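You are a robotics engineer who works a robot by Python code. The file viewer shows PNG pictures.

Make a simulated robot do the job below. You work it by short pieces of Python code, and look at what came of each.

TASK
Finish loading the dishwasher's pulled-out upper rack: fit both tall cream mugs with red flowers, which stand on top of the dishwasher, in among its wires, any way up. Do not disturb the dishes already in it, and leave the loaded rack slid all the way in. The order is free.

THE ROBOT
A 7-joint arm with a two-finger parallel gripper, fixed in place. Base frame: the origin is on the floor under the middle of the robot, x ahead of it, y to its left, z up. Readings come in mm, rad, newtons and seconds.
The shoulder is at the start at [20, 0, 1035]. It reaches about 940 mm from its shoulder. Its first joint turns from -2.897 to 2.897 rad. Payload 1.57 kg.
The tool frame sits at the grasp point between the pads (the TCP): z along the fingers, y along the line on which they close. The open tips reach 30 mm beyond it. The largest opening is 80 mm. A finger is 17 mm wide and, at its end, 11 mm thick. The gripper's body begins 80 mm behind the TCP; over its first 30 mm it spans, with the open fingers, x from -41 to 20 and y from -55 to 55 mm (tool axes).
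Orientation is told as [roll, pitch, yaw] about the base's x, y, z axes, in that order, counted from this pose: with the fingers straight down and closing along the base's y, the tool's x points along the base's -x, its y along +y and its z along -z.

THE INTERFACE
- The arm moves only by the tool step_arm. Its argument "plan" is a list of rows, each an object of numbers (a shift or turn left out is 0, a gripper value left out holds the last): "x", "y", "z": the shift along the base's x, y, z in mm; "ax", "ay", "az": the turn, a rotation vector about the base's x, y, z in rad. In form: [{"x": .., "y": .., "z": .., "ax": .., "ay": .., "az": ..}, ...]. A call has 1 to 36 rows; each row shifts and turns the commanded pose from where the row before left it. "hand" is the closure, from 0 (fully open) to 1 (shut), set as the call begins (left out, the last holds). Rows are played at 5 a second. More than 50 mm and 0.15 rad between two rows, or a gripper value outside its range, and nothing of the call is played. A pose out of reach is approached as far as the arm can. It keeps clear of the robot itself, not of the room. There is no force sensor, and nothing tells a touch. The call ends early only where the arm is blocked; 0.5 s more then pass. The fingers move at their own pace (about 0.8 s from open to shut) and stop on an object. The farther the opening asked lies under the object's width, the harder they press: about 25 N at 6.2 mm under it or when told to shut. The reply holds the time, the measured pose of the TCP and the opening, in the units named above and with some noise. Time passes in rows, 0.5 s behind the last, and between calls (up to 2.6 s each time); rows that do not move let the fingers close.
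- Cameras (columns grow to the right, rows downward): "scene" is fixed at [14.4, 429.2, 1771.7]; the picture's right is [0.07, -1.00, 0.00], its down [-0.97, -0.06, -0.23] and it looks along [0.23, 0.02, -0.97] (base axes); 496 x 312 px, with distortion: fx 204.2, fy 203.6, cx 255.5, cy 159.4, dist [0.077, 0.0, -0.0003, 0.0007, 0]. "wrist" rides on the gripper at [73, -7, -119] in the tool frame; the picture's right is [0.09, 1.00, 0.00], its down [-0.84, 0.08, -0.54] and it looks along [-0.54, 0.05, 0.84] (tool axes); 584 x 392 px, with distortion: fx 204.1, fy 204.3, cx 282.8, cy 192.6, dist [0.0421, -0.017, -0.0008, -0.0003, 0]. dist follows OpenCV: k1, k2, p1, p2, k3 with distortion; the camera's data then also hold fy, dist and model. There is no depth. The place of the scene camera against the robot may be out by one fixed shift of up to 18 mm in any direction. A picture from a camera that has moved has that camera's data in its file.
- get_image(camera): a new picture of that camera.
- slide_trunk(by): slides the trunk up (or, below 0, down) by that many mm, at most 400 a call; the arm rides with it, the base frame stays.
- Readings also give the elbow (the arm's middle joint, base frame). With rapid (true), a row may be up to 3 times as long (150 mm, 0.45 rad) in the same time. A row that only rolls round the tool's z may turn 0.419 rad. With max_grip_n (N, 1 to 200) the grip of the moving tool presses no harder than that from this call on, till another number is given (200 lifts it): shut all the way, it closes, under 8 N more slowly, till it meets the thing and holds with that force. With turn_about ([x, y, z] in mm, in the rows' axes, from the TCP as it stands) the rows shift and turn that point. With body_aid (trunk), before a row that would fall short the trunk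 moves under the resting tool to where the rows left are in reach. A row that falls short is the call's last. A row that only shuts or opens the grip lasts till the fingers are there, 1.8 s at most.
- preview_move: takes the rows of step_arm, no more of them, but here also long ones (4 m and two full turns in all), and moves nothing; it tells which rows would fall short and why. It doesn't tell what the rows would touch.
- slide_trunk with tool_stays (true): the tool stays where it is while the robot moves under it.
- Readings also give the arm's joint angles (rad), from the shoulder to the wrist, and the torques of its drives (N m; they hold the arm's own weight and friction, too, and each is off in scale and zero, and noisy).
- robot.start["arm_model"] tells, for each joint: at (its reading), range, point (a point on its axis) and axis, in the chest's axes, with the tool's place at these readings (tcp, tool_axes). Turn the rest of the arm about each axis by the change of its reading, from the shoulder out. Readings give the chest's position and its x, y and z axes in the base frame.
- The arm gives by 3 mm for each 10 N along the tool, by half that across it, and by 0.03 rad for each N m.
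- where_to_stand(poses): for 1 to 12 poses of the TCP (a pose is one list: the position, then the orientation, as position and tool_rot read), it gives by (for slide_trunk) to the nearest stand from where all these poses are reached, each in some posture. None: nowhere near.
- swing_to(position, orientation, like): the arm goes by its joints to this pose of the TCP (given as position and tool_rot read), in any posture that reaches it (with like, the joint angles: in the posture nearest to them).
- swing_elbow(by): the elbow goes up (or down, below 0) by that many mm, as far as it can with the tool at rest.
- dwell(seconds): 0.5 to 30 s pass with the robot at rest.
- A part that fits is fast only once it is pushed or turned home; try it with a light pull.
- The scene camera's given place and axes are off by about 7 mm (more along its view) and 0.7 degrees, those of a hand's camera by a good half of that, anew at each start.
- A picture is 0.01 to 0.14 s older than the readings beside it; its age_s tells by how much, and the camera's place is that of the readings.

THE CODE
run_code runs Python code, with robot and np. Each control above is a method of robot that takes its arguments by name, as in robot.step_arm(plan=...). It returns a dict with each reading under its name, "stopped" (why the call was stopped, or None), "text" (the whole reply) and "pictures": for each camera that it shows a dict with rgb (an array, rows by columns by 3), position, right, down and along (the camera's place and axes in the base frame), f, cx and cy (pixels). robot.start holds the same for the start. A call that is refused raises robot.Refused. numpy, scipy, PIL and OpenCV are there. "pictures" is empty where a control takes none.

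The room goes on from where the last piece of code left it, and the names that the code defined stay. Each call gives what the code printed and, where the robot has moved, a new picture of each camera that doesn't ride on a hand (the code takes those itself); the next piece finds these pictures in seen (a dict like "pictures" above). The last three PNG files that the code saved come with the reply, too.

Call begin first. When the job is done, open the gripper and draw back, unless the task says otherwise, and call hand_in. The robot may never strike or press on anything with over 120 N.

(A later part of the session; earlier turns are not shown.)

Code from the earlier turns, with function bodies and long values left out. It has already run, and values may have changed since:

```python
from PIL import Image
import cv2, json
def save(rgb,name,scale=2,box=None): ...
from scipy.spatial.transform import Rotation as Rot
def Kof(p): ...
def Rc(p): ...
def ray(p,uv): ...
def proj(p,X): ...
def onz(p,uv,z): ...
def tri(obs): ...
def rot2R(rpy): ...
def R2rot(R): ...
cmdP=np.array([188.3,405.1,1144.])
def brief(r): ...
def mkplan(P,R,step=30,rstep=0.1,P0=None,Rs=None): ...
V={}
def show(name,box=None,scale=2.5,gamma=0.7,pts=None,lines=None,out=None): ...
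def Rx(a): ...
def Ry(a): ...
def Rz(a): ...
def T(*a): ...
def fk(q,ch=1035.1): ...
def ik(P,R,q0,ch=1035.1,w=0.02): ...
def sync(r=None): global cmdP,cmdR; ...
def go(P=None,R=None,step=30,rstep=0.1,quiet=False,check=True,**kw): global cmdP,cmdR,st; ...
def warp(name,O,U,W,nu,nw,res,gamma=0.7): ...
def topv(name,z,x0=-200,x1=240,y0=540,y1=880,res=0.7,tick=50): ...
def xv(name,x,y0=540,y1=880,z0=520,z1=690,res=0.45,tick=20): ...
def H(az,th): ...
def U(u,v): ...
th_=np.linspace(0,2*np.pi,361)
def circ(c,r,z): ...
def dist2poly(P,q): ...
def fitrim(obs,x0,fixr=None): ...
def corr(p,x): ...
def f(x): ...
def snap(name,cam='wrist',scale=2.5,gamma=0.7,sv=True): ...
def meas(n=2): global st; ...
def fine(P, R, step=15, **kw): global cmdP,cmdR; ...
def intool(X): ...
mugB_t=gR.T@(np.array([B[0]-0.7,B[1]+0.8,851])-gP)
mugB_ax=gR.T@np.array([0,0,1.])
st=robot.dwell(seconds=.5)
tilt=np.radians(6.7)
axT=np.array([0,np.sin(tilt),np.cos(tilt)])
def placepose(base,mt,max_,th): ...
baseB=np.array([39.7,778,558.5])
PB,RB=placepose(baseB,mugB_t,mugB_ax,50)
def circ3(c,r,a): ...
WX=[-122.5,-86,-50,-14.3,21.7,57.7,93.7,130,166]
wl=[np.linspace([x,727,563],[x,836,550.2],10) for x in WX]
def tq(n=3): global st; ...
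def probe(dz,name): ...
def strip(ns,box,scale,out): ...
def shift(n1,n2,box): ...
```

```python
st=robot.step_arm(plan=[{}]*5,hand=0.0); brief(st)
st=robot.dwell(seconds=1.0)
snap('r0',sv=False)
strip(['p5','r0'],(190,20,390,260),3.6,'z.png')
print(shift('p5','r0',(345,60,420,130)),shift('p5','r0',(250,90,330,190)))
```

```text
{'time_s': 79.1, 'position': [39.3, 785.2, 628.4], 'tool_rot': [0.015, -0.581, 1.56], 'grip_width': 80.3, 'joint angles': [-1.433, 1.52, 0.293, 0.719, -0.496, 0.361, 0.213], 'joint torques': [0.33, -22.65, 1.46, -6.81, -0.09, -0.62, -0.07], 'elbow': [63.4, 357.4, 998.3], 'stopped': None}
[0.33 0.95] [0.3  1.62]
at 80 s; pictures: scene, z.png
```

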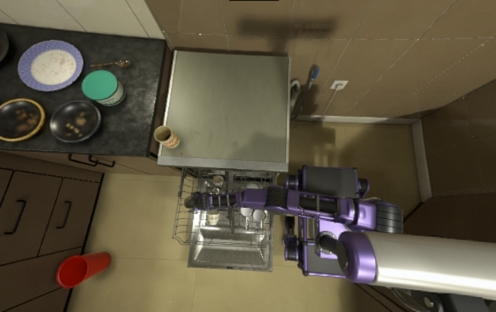

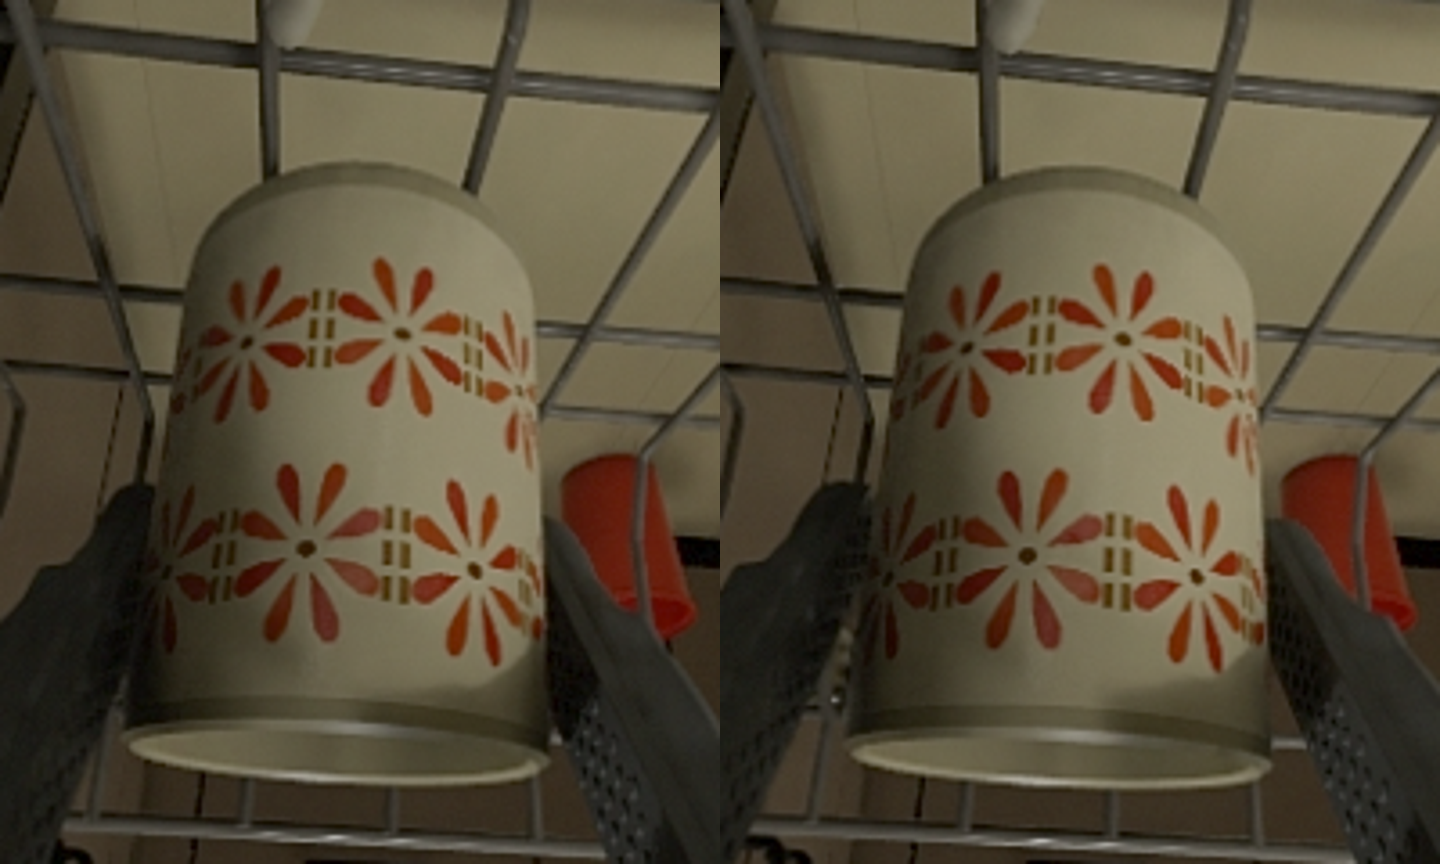

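```python
go(cmdP+[0,-40,35],step=6,quiet=True)
snap('r1',sv=False)
go(cmdP+[0,-50,90],step=20)
snap('r2',lines=None) if False else snap('r2',sv=False)
show('r2',lines=[circ3(baseB+[0,0,1.5]+97.5*axT,37,axT)])
```

```text
{'time_s': 83.9, 'position': [41.3, 694.2, 753.0], 'tool_rot': [0.015, -0.581, 1.56], 'grip_width': 80.3, 'joint angles': [-1.438, 0.979, 0.143, 1.466, -0.469, 0.134, 0.365], 'joint torques': [0.52, -20.69, 1.42, -6.11, -0.02, -0.51, -0.07], 'elbow': [55.5, 317.4, 1184.2], 'stopped': None}
at 84 s; pictures: scene, r2.png
```

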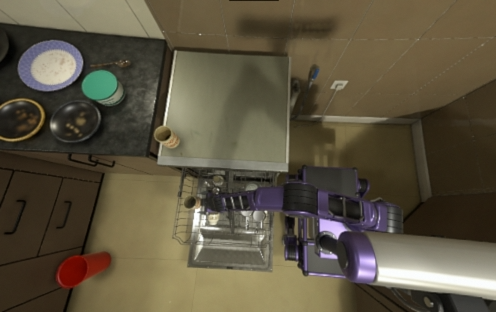

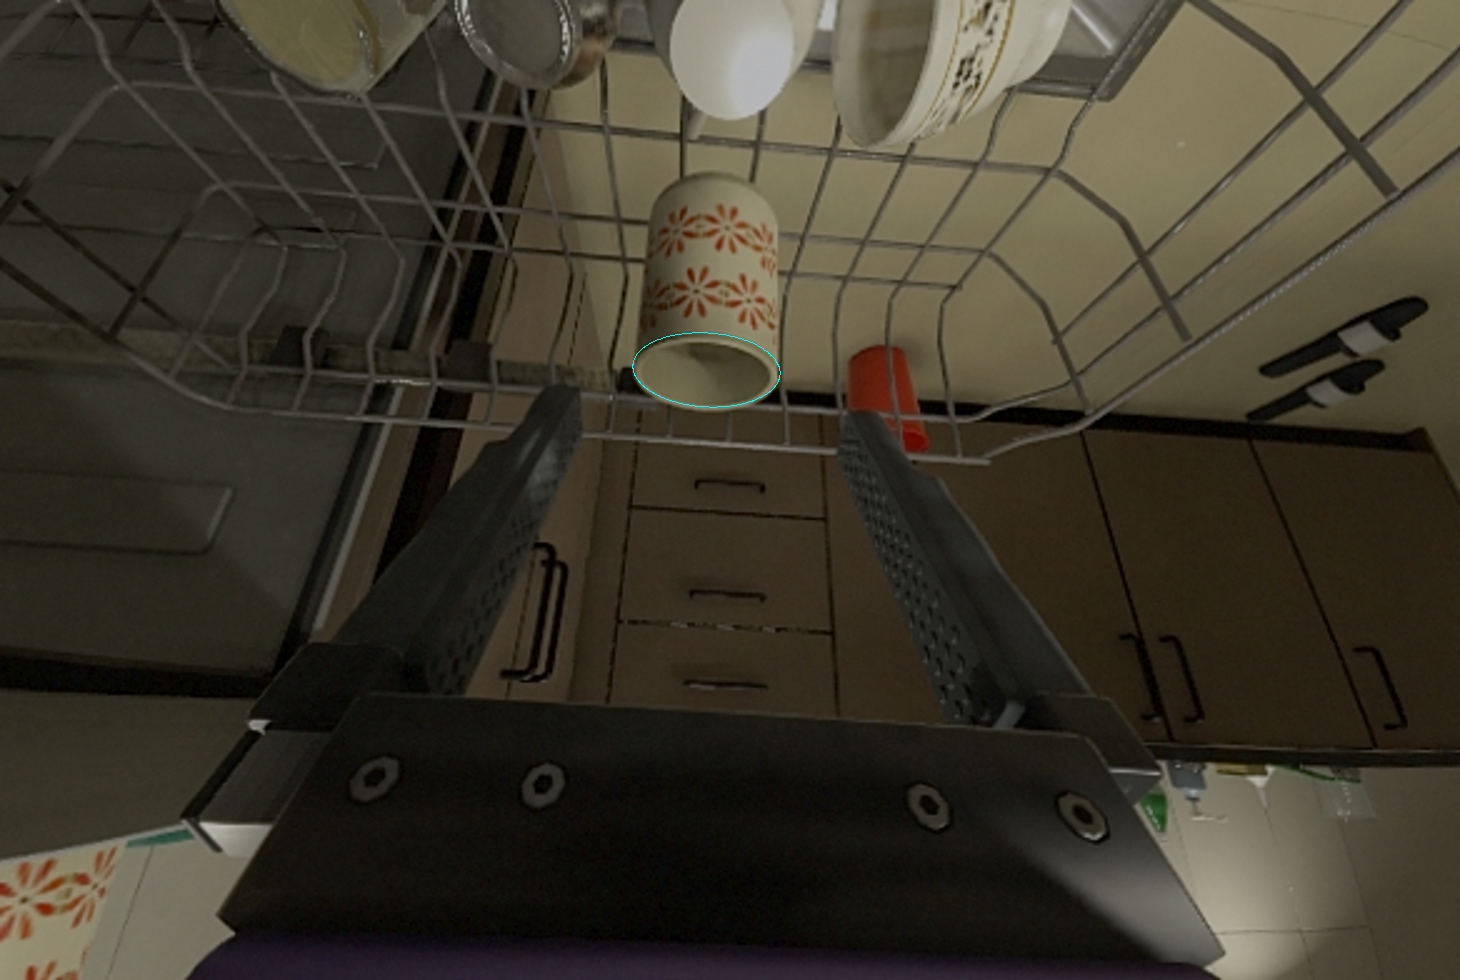

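```python
A=np.array([313.1,848.3]); azA=np.degrees(np.arctan2(A[1],A[0]-20)); dA=np.array([np.cos(np.radians(azA)),np.sin(np.radians(azA))]); nA=np.array([-dA[1],dA[0]]); print(azA)
go([41,700,900],H(90,58),step=30,quiet=True)
go([60,710,1020],H(85,52),step=30,quiet=True)
go([*(A-130*dA),1000],H(azA,45),step=30)
st=robot.dwell(seconds=.5)
snap('a1',sv=False); show('a1',lines=[circ(A,37,948.6),circ(A,37,851)])
for th in (25,28,32,35):
    print(th,robot.preview_move(plan=mkplan([*A,920],H(azA,th)))['text'])
print(st['text'])
```

```text
70.93922364777026
{'time_s': 88.9, 'position': [272.3, 726.8, 997.7], 'tool_rot': [0.007, -0.787, 1.239], 'grip_width': 80.3, 'joint angles': [-1.066, 0.763, 0.295, 1.199, -0.407, 0.433, 0.26], 'joint torques': [0.83, -20.27, 1.51, -8.22, -0.17, -0.79, -0.02], 'elbow': [138.7, 243.6, 1248.3], 'stopped': None}
25 every row is in reach
28 every row is in reach
32 every row is in reach
35 would fall short: row 6 (row 6: the arm is stretched; short by 4.0 mm and 0.0 rad; another posture of the arm reaches the last pose; with body_aid the robot looks for a place from which the rows are in reach)
time_s: 89.4
position: [271.9, 726.6, 997.9]
tool_rot: [0.006, -0.786, 1.24]
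grip_width: 80.3
joint angles: [-1.066, 0.763, 0.295, 1.201, -0.408, 0.433, 0.26]
joint torques: [0.79, -19.89, 1.74, -8.44, -0.16, -0.69, -0.06]
elbow: [146.4, 246.5, 1245.9]
trunk travel left (down, up): [-25.0, 90.0]
chest position: [-0.2, 0.4, 1011.0]
chest axes: [[1.0, 0.0, 0.0], [0.0, 1.0, 0.0], [0.0, 0.0, 1.0]]
at 89 s; pictures: scene, a1.png
```

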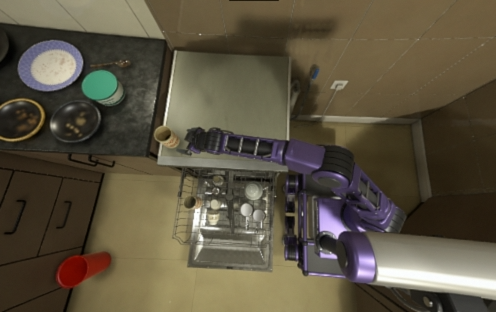

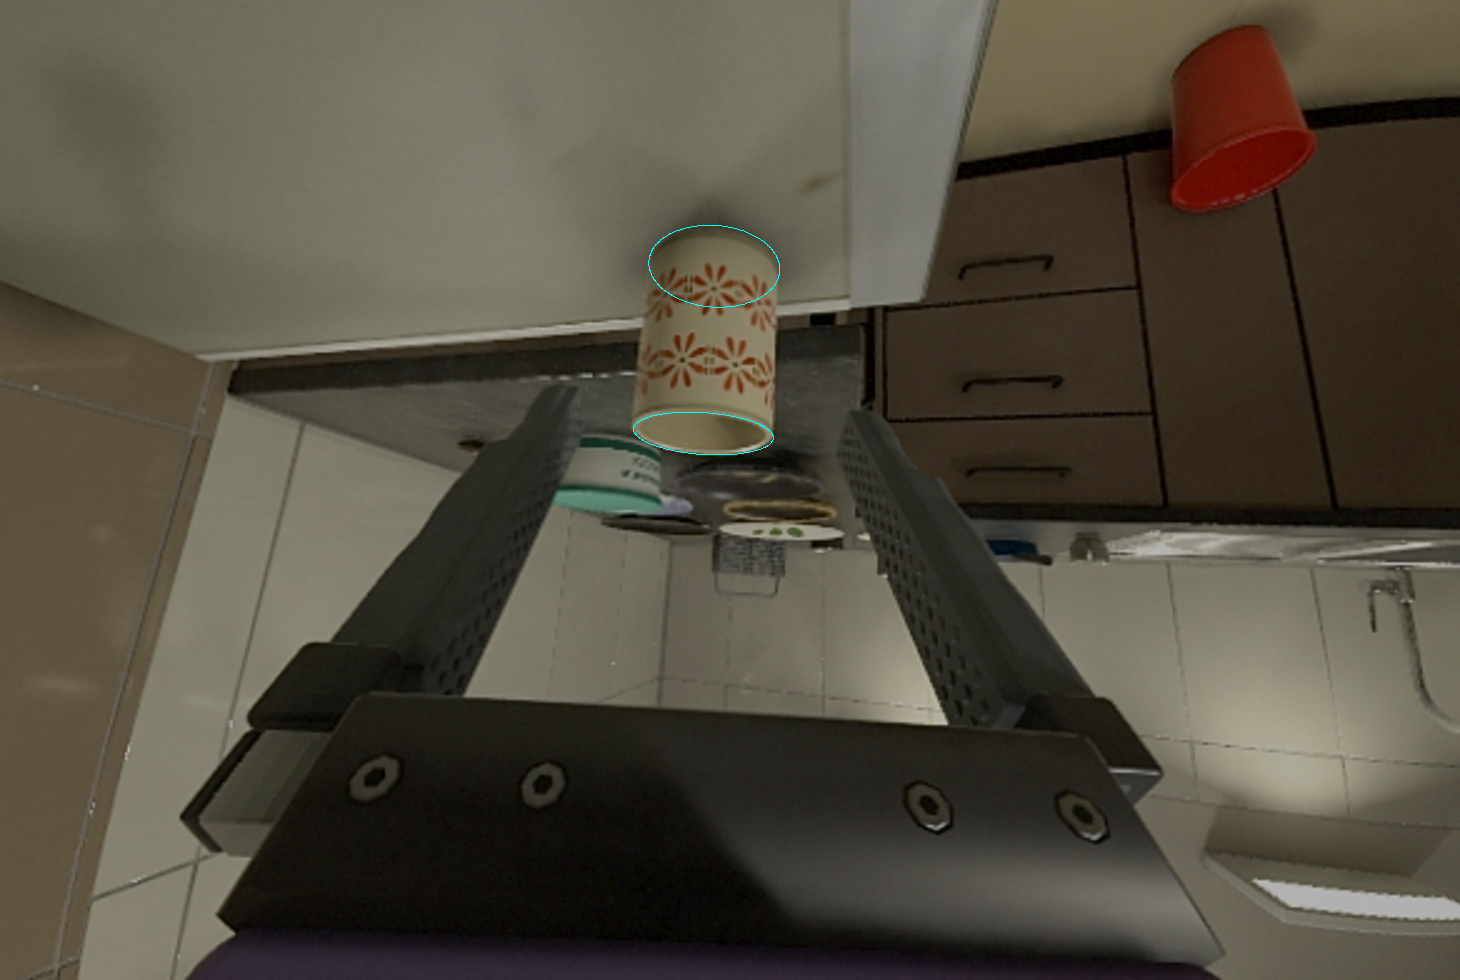

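```python
go([*(A-80*dA),925],H(azA,35),step=20)
fine([*(A-52*dA),921],H(azA,28),step=10)
print(intool([*A,921]))
snap('a2',sv=False); show('a2',box=(170,90,400,290),scale=5,lines=[circ(A,37,948.6),circ(A,37,851)])
```

```text
{'time_s': 90.9, 'position': [288.2, 773.5, 924.0], 'tool_rot': [-0.001, -0.961, 1.247], 'grip_width': 80.3, 'joint angles': [-1.178, 0.944, 0.105, 1.143, -0.456, 0.105, 0.38], 'joint torques': [-0.27, -20.58, 0.33, -9.06, -0.01, -0.72, -0.05], 'elbow': [135.6, 289.0, 1193.0], 'stopped': None}
at [296.  798.9 921. ] err [-0.1 -0.3  0. ] [-0.002  0.002 -0.007] grip 80.3 q [-1.264, 1.018, -0.049, 1.075, -0.407, -0.033, 0.449] tq [0.28, -22.22, -0.72, -8.49, -0.1, -0.8, -0.03]
[-24.6   0.4  46.1]
at 93 s; pictures: scene, a2.png
```

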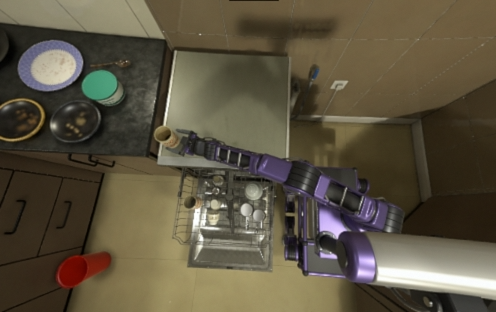

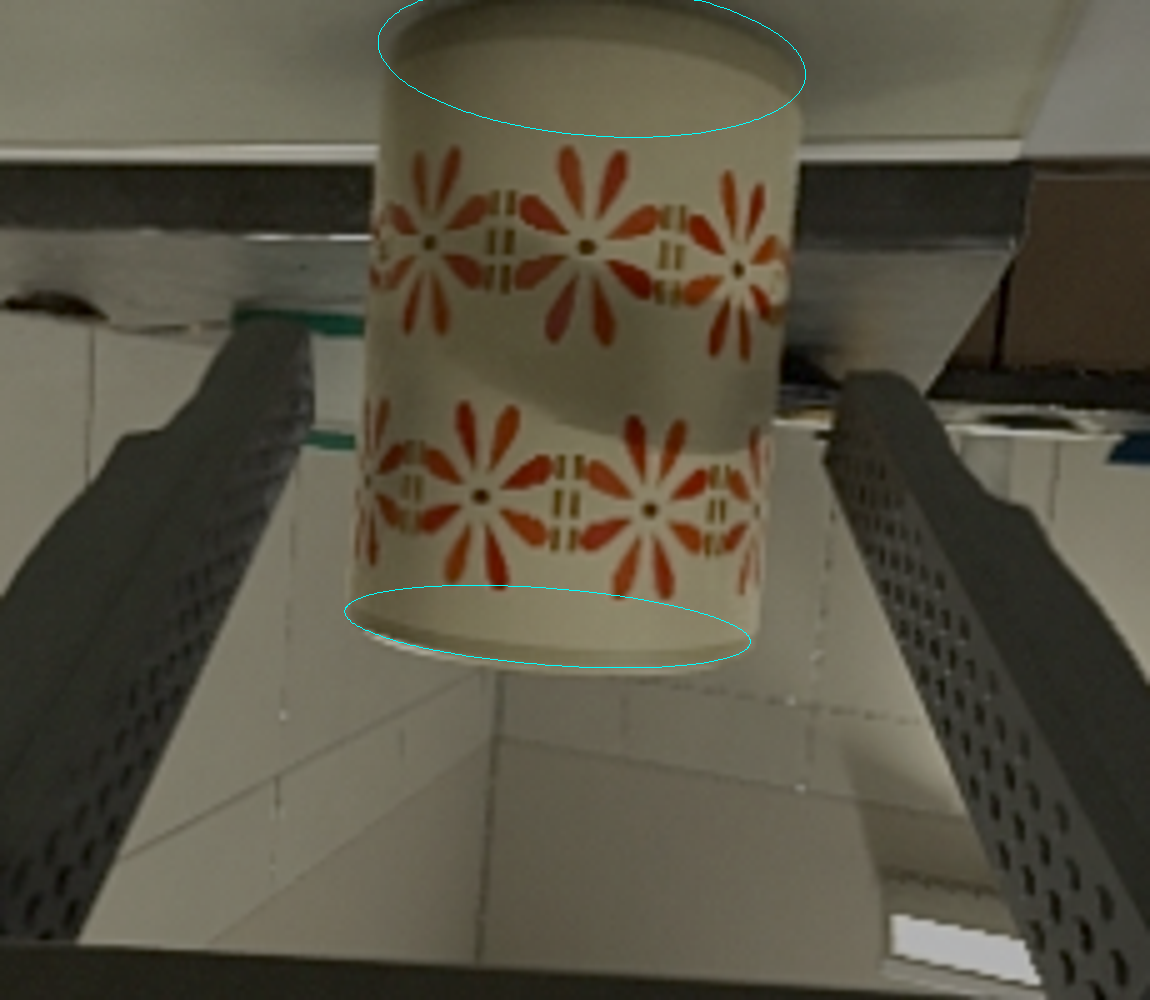

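```python
go(cmdP+[*(25*dA),0],step=7)
print(intool([*A,921]))
snap('a3',sv=False); show('a3',box=(170,70,400,270),scale=5,lines=[circ(A,37,948.6),circ(A,37,851)])
```

```text
{'time_s': 94.6, 'position': [305.1, 821.3, 920.9], 'tool_rot': [0.003, -1.079, 1.228], 'grip_width': 80.3, 'joint angles': [-1.216, 1.107, 0.051, 0.895, -0.442, 0.066, 0.405], 'joint torques': [0.45, -22.38, 0.13, -9.0, -0.01, -0.93, 0.05], 'elbow': [136.9, 321.1, 1137.2], 'stopped': None}
[-13.4   1.5  24.7]
at 95 s; pictures: scene, a3.png
```

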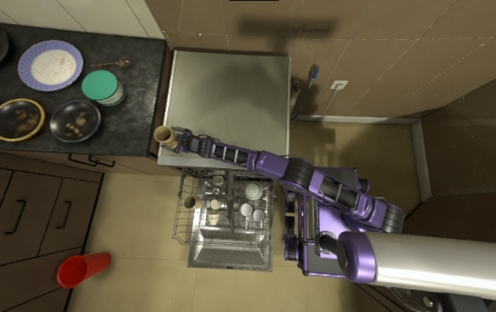

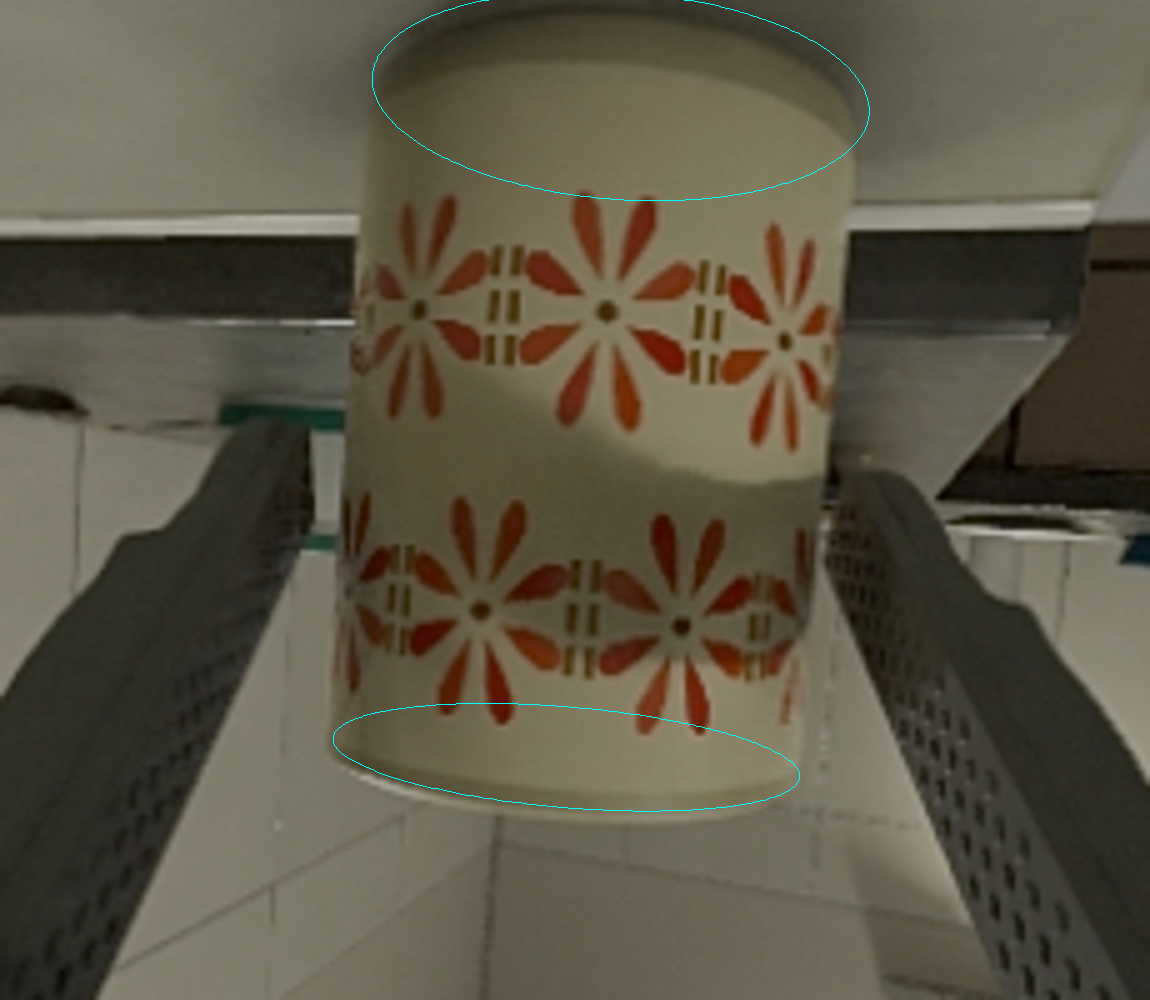

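```python
go(cmdP+[*(1.7*nA),0],quiet=True,check=False)
go(cmdP+[*(26*dA),0],step=6)
print(intool([*A,921]))
snap('a4',sv=False)
st=robot.step_arm(plan=[{}]*6,hand=1.0,max_grip_n=24); brief(st)
gP,gR=meas(2); print(gP,st['grip_width'])
snap('a5',sv=False)
go(cmdP+[*(-6*dA),25],step=8)
snap('a6',sv=False)
strip(['a4','a5','a6'],(180,30,400,270),2.8,'z.png')
```

```text
{'time_s': 96.4, 'position': [311.5, 847.1, 921.5], 'tool_rot': [0.006, -1.079, 1.229], 'grip_width': 80.3, 'joint angles': [-1.189, 1.237, 0.175, 0.635, -0.456, 0.206, 0.311], 'joint torques': [0.01, -24.07, 0.88, -8.22, -0.15, -0.93, -0.06], 'elbow': [146.4, 328.9, 1092.6], 'stopped': None}
[-0.3 -1.1  1.7]
{'time_s': 98.0, 'position': [311.3, 846.9, 921.4], 'tool_rot': [0.014, -1.08, 1.221], 'grip_width': 71.8, 'joint angles': [-1.187, 1.236, 0.176, 0.641, -0.456, 0.202, 0.312], 'joint torques': [0.77, -23.48, 0.74, -9.15, -0.15, -0.92, -0.11], 'elbow': [145.9, 329.5, 1096.2], 'stopped': None}
[311.35 847.   921.4 ] 71.8
{'time_s': 100.2, 'position': [308.0, 840.5, 946.2], 'tool_rot': [0.007, -1.082, 1.225], 'grip_width': 71.8, 'joint angles': [-1.187, 1.166, 0.164, 0.709, -0.45, 0.206, 0.323], 'joint torques': [0.73, -24.33, 0.7, -9.99, -0.13, -1.19, -0.12], 'elbow': [142.2, 321.5, 1117.1], 'stopped': None}
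at 100 s; pictures: scene, z.png
```

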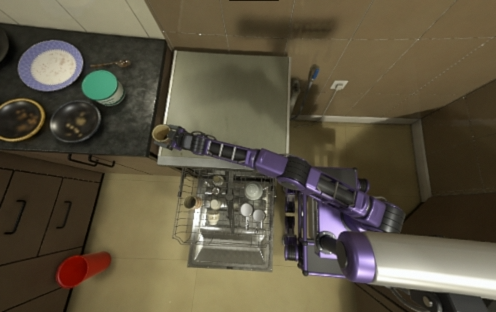

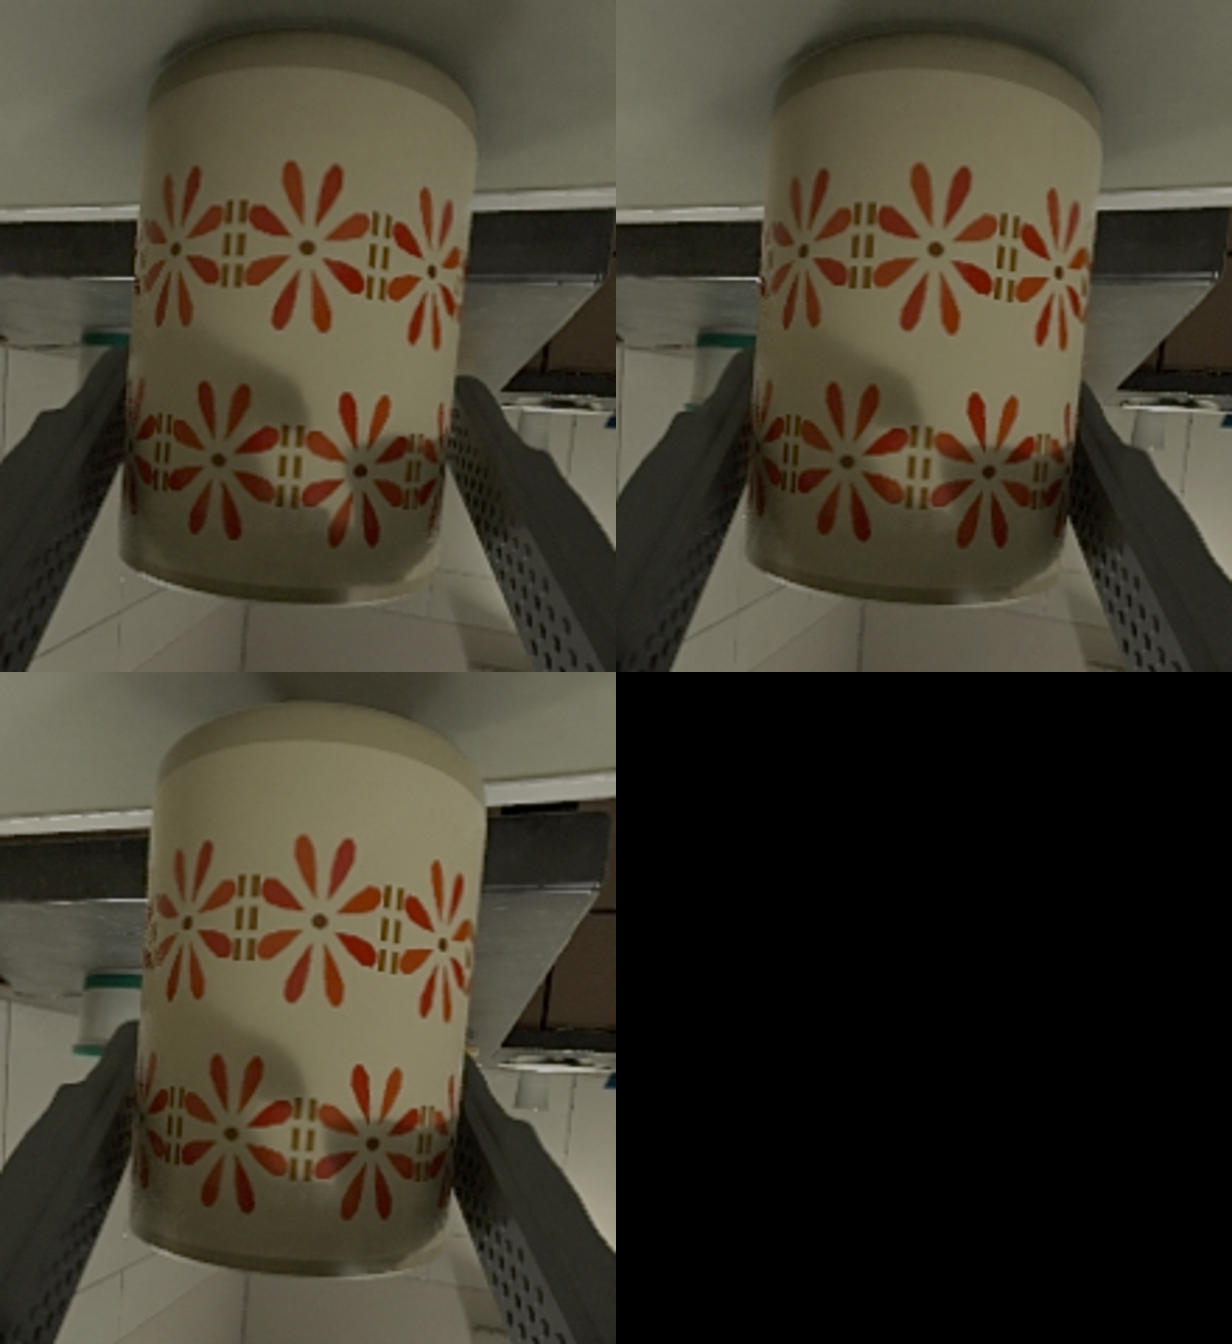

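```python
mA_t=gR.T@(np.array([A[0],A[1],851])-gP); print(mA_t)
az2=66.; d2=np.array([np.cos(np.radians(az2)),np.sin(np.radians(az2))]); n2=np.array([-d2[1],d2[0]])
P2=np.array([20,0])+828*d2; R2=Rz(np.radians(az2-azA))@gR
go([*P2,946],R2,step=12)
fine([*P2,927],R2,step=6)
probe(-3,'q0');probe(-2,'q1');probe(-1.5,'q2')
```

```text
[61.23153517 -1.68539866 34.76738459]
{'time_s': 102.5, 'position': [356.7, 756.6, 945.6], 'tool_rot': [0.015, -1.075, 1.131], 'grip_width': 71.8, 'joint angles': [-1.176, 0.927, -0.042, 1.171, -0.396, -0.033, 0.435], 'joint torques': [-0.1, -22.62, -0.58, -10.03, -0.02, -1.03, -0.08], 'elbow': [139.6, 286.2, 1200.2], 'stopped': None}
at [356.  755.6 927.9] err [-0.8 -0.8  0.9] [ 0.004  0.005 -0.   ] grip 71.8 q [-1.197, 0.953, -0.08, 1.187, -0.374, -0.086, 0.443] tq [0.54, -22.98, -0.51, -9.61, 0.01, -1.17, -0.07]
q0 [357. 755. 924.] [-22.88  -9.26  -1.16] [0.027, -1.081, 1.123]
q1 [357.  755.1 921.2] [-23.11  -9.24  -1.16] [0.024, -1.082, 1.124]
q2 [356.5 754.7 922.7] [-21.76  -8.76  -1.  ] [0.022, -1.082, 1.125]
at 109 s; pictures: scene
```

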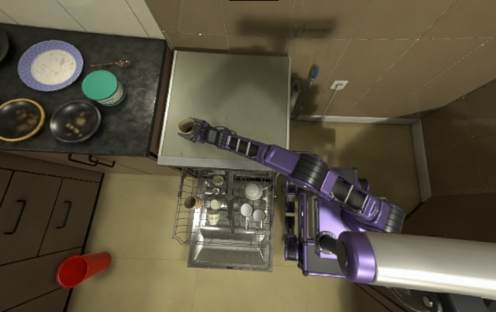

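```python
probe(-0.8,'q3')
st=robot.step_arm(plan=[{}]*5,hand=0.0); 
p_,r_=meas(2); A2=(p_+r_@mA_t)[:2]; print(A2,p_,st['grip_width'])
snap('q4',sv=False)
go([*(cmdP[:2]-35*d2),924],step=7,quiet=True)
fine([*(A2-45*d2),919.5],H(az2,50),step=10,rstep=0.06)
print(intool([*A2,919.5]))
snap('a7',sv=False); show('a7',box=(170,90,400,290),scale=5,lines=[circ(A2,37,948.6),circ(A2,37,851)])
```

```text
q3 [356.4 754.7 922.6] [-19.73  -7.04  -0.52] [0.019, -1.082, 1.13]
[357.66573717 755.34158482] [355.9 754.  921.2] 80.0
at [338.9 715.2 918.4] err [-0.5  1.  -1.1] [ 0.003  0.    -0.002] grip 80.0 q [-0.988, 0.922, 0.316, 1.1, -0.48, 0.471, 0.297] tq [0.76, -21.24, 1.71, -7.65, -0.1, -0.73, -0.04]
[-34.6  -0.7  27.7]
at 117 s; pictures: scene, a7.png
```

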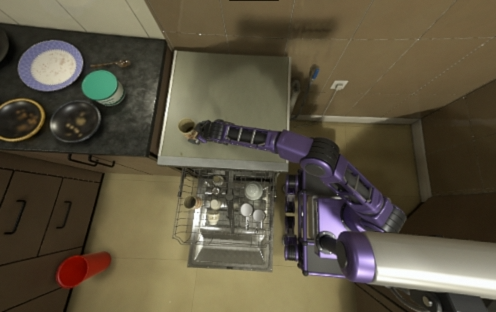

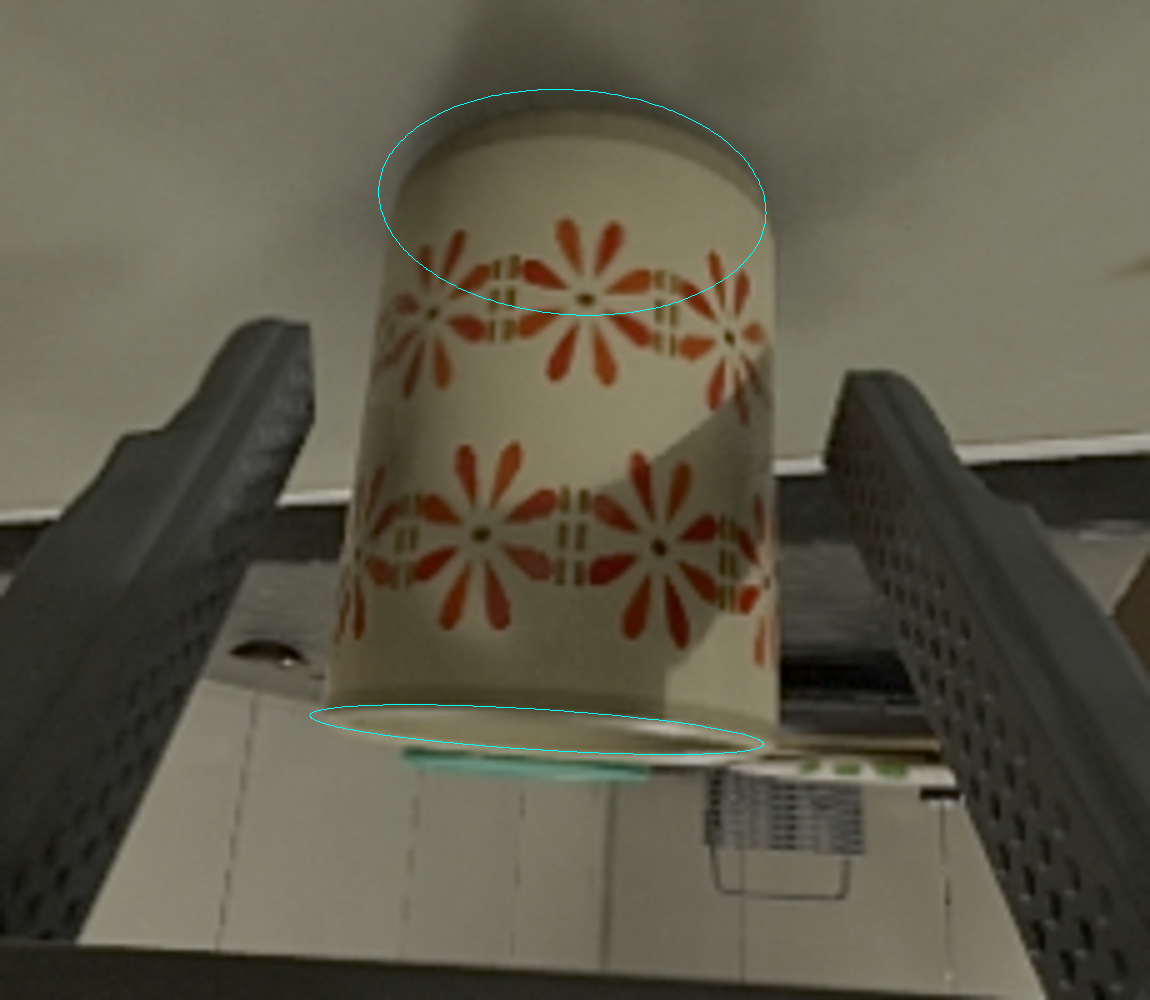

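```python
go(cmdP+[*(22*d2+0.7*n2),0],step=7)
snap('a8',sv=False); show('a8',box=(170,90,400,290),scale=5)
print(intool([*A2,919.5]))
```

```text
{'time_s': 118.4, 'position': [347.6, 734.1, 920.8], 'tool_rot': [0.003, -0.701, 1.149], 'grip_width': 80.0, 'joint angles': [-1.0, 1.0, 0.337, 0.949, -0.471, 0.545, 0.253], 'joint torques': [0.06, -21.01, 1.87, -8.11, -0.23, -0.74, -0.05], 'elbow': [182.0, 276.3, 1174.5], 'stopped': None}
[-17.1  -0.5  16.1]
at 118 s; pictures: scene, a8.png
```

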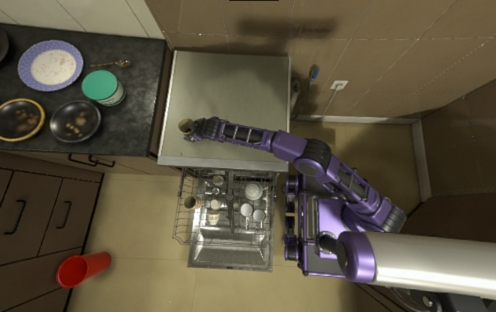

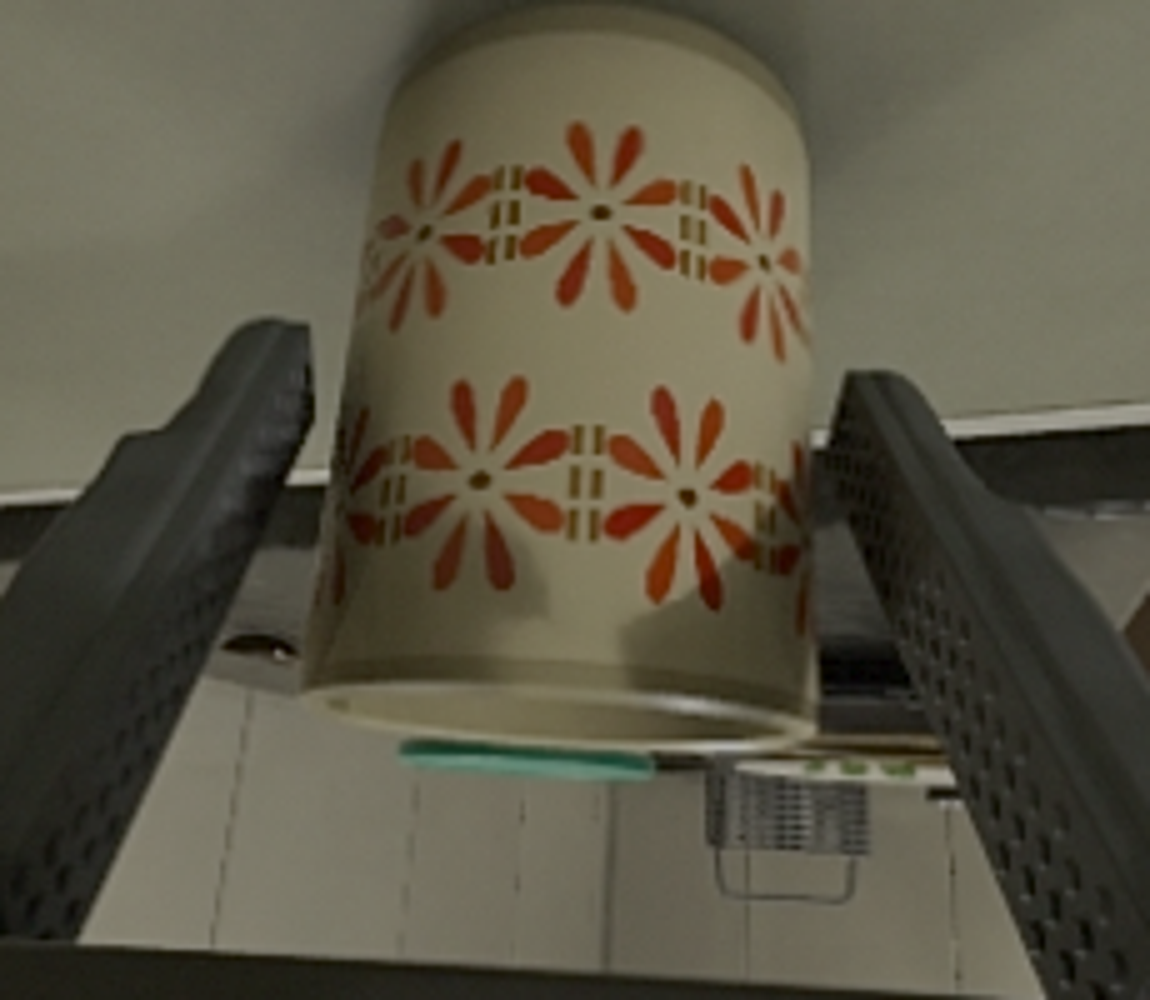

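```python
go(cmdP+[*(21.5*d2+0.5*n2),-0.5],step=7)
st=robot.step_arm(plan=[{}]*6,hand=1.0,max_grip_n=24); brief(st)
gP,gR=meas(2); print(gP,st['grip_width'],intool([*A2,919.5]))
snap('a9',sv=False)
go(cmdP+[*(-20*d2),55],step=10)
snap('a10',sv=False)
strip(['b5','a10'],(180,30,400,270),3.2,'z.png')
mugA_t=gR.T@(np.array([A2[0],A2[1],851])-gP); mugA_ax=gR.T@np.array([0,0,1.]); print(mugA_t,mugA_ax,mugB_t,mugB_ax)
```

```text
{'time_s': 119.7, 'position': [355.0, 755.0, 919.4], 'tool_rot': [0.003, -0.7, 1.151], 'grip_width': 80.0, 'joint angles': [-1.023, 1.094, 0.356, 0.766, -0.461, 0.628, 0.208], 'joint torques': [0.41, -22.62, 1.62, -7.89, -0.26, -0.72, 0.0], 'elbow': [184.0, 293.1, 1146.6], 'stopped': None}
{'time_s': 121.2, 'position': [355.6, 753.8, 919.5], 'tool_rot': [0.002, -0.7, 1.149], 'grip_width': 71.8, 'joint angles': [-1.023, 1.094, 0.358, 0.766, -0.461, 0.628, 0.206], 'joint torques': [0.28, -22.63, 2.19, -8.23, -0.13, -0.73, -0.04], 'elbow': [184.0, 293.1, 1146.6], 'stopped': None}
[355.6 753.8 919.5] 71.8 [-1.7 -1.3  1.4]
{'time_s': 123.8, 'position': [350.0, 737.2, 974.9], 'tool_rot': [0.002, -0.7, 1.149], 'grip_width': 71.8, 'joint angles': [-1.002, 0.972, 0.368, 0.848, -0.442, 0.674, 0.206], 'joint torques': [0.74, -23.31, 2.47, -8.92, -0.07, -1.04, -0.1], 'elbow': [180.2, 274.3, 1184.6], 'stopped': None}
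[42.40634516 -1.3612434  53.8399727 ] [-0.64421769  0.00152968 -0.76484066] [42.47611993 -0.83405078 54.28603499] [-0.64038544  0.00768041 -0.7680153 ]
at 124 s; pictures: scene, z.png
```

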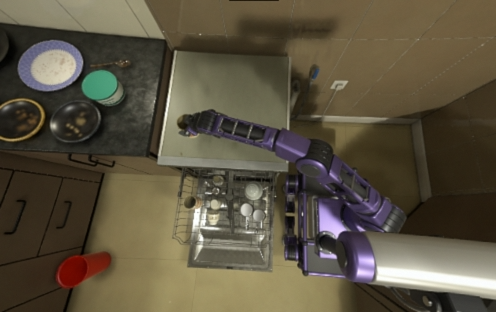

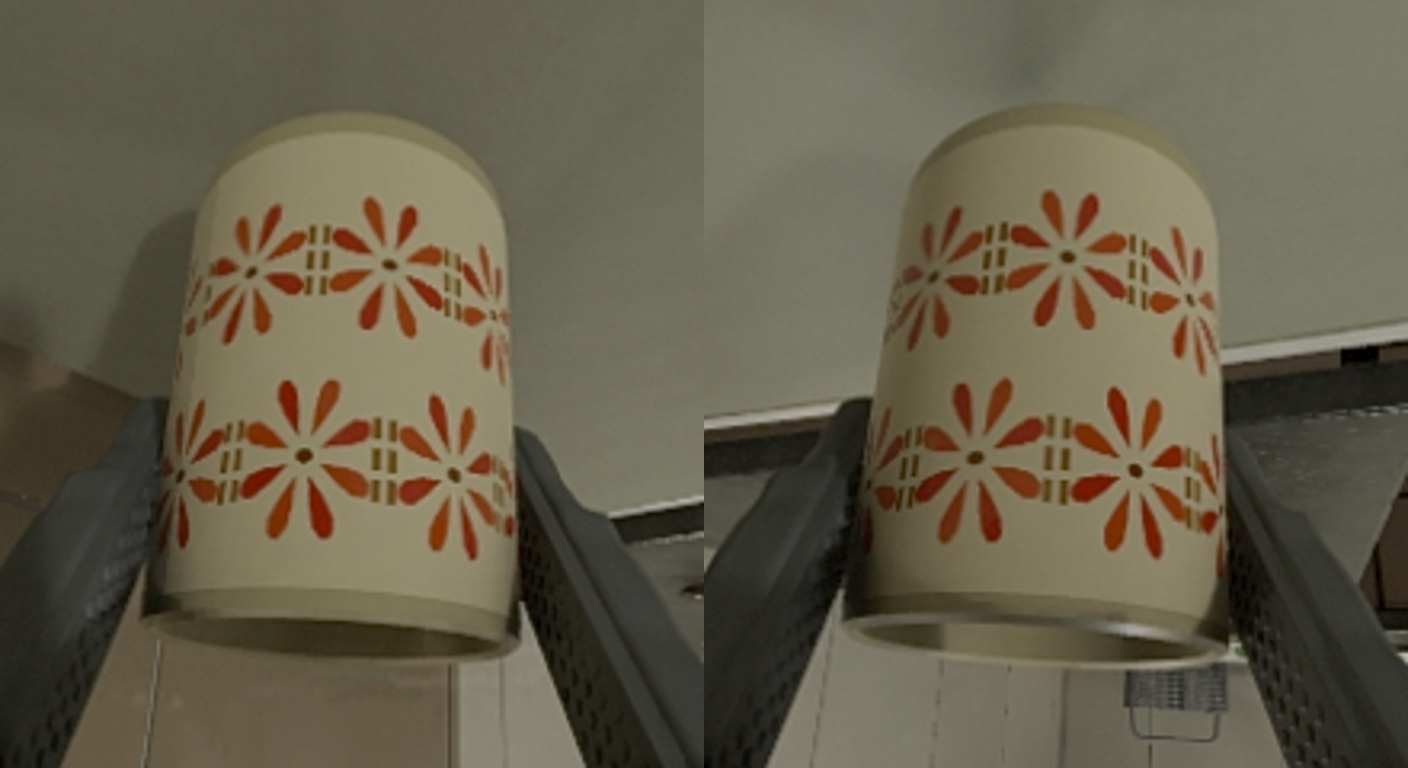

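```python
mugA_t=mugA_t+gR.T@np.array([*(-2.2*d2),0])+[0,1.2,0]
baseA=np.array([-68,779,559.5])
PA,RA=placepose(baseA,mugA_t,mugA_ax,50); print(PA,R2rot(RA))
go([120,760,990],H(83,52),step=25,quiet=True)
go([-60,770,930],RA,step=25,quiet=True)
go(PA+[0,0,130],RA,step=20)
fine(PA+[0,0,60],RA,step=12)
snap('a11',sv=False);show('a11',lines=wl+[circ3(baseA,37,axT)])
fine(PA+[0,0,20],RA,step=8)
snap('a12',sv=False);show('a12',box=(150,0,440,200),scale=5,lines=wl+[circ3(baseA,37,axT)])
```

```text
[-68.0600465  786.94150541 627.5362666 ] [ 0.00182012 -0.58306303  1.56961715]
{'time_s': 130.5, 'position': [-69.6, 786.2, 757.4], 'tool_rot': [-0.001, -0.59, 1.573], 'grip_width': 71.8, 'joint angles': [-1.59, 1.237, 0.274, 0.904, -0.625, 0.48, 0.511], 'joint torques': [0.65, -24.41, 2.0, -7.96, -0.19, -0.74, -0.05], 'elbow': [6.9, 351.0, 1092.0], 'stopped': None}
at [-67.7 787.1 685.8] err [ 0.4  0.2 -1.7] [-0.003 -0.002  0.002] grip 71.8 q [-1.604, 1.4, 0.258, 0.782, -0.625, 0.442, 0.499] tq [0.63, -24.67, 1.99, -8.32, -0.23, -0.66, -0.03]
at [-68.  786.5 649.5] err [ 0.1 -0.4  2. ] [ 0.002  0.005 -0.003] grip 71.8 q [-1.614, 1.485, 0.25, 0.709, -0.623, 0.419, 0.503] tq [0.02, -24.68, 1.73, -7.83, -0.14, -0.76, -0.09]
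at 136 s; pictures: scene, a11.png, a12.png
```

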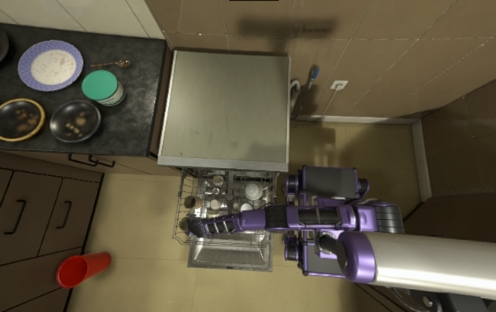

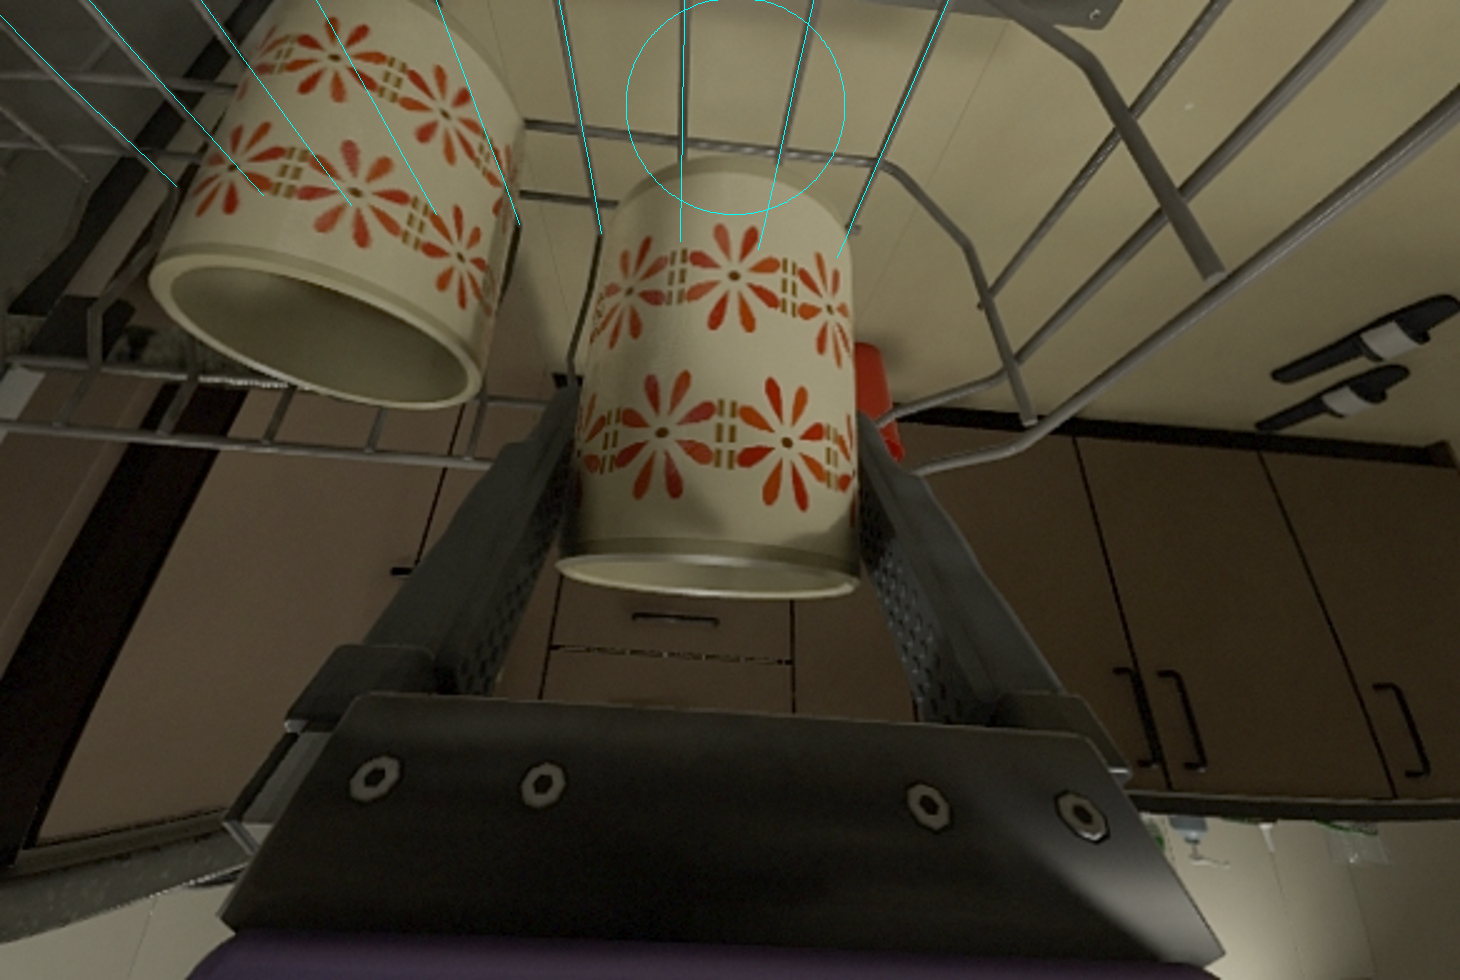

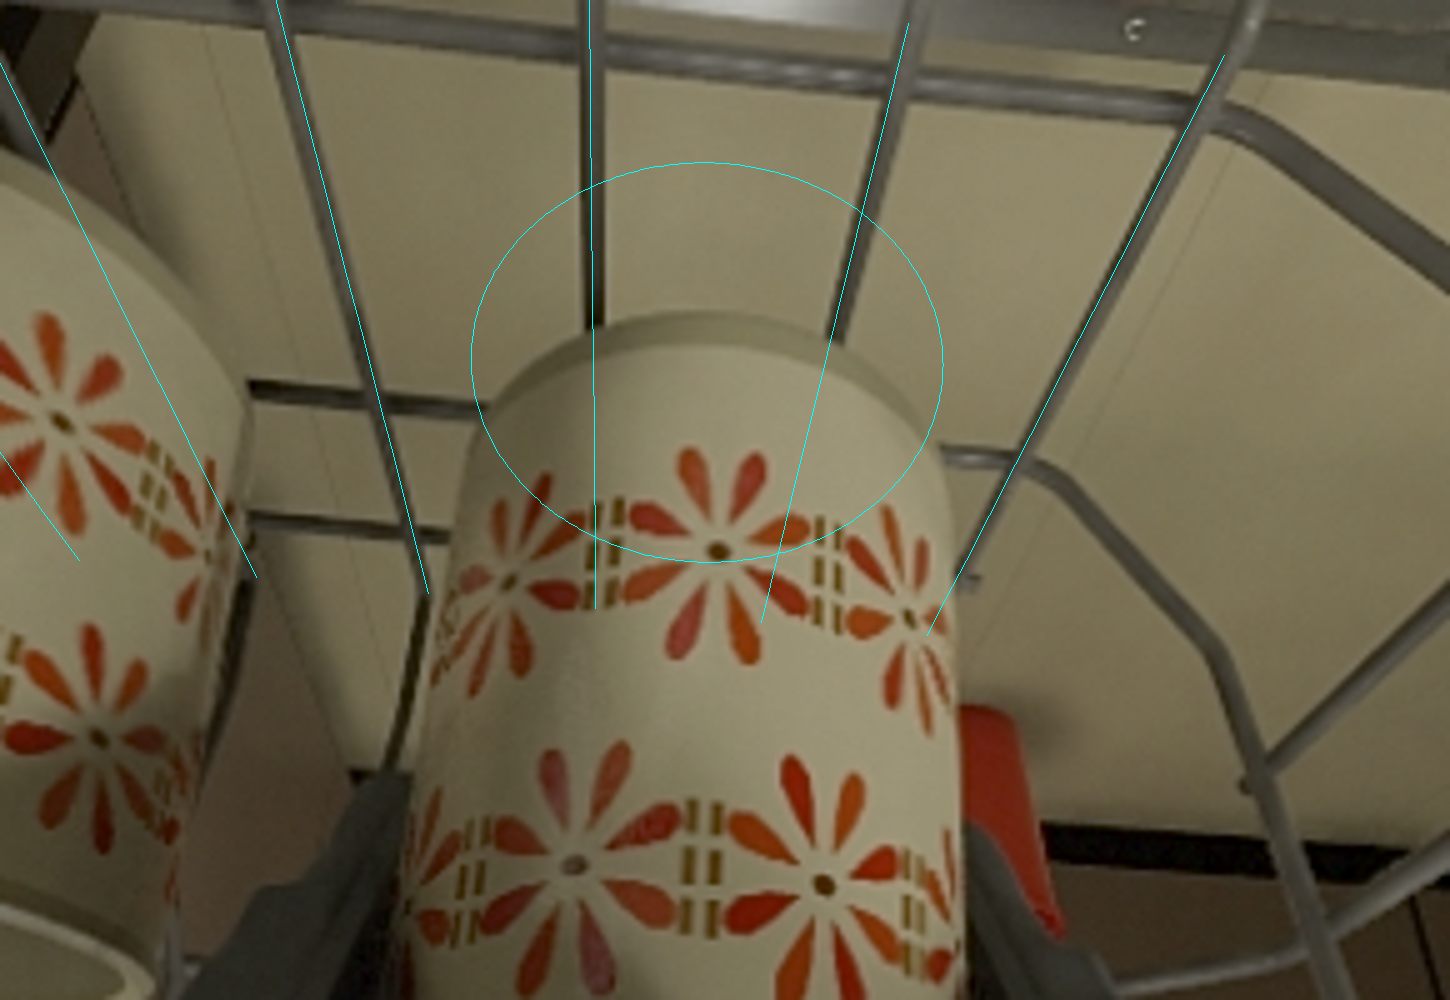

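```python
go(cmdP+[-0.5,0,-12],step=4,quiet=True)
t0,p=tq(3); print(t0,p)
for i in range(10):
    go(cmdP+[0,0,-1.5],quiet=True,check=False); t,p=tq(2); print(p,(t-t0)[[1,3,5]].round(2))
    if t[1]-t0[1]>1.6 and t[5]-t0[5]>0.2: break
snap('a13',sv=False); strip(['p5','a13'],(190,20,390,260),3.6,'z.png')
```

```text
[  0.54 -24.57   1.29  -8.55  -0.17  -0.73  -0.08] [-68.9 787.  636.6]
[-68.8 788.3 635.6] [-0.25  0.44 -0.01]
[-68.3 786.6 633.2] [-0.21  0.41  0.03]
[-67.6 787.8 632.7] [-0.35  0.32  0.02]
[-68.3 786.6 631.2] [ 0.33  0.15 -0.01]
[-68.4 786.5 627.9] [-0.09  0.27 -0.01]
[-67.3 788.6 627.1] [0.64 0.93 0.07]
[-67.3 788.8 627. ] [2.93 1.77 0.4 ]
at 147 s; pictures: scene, z.png
```

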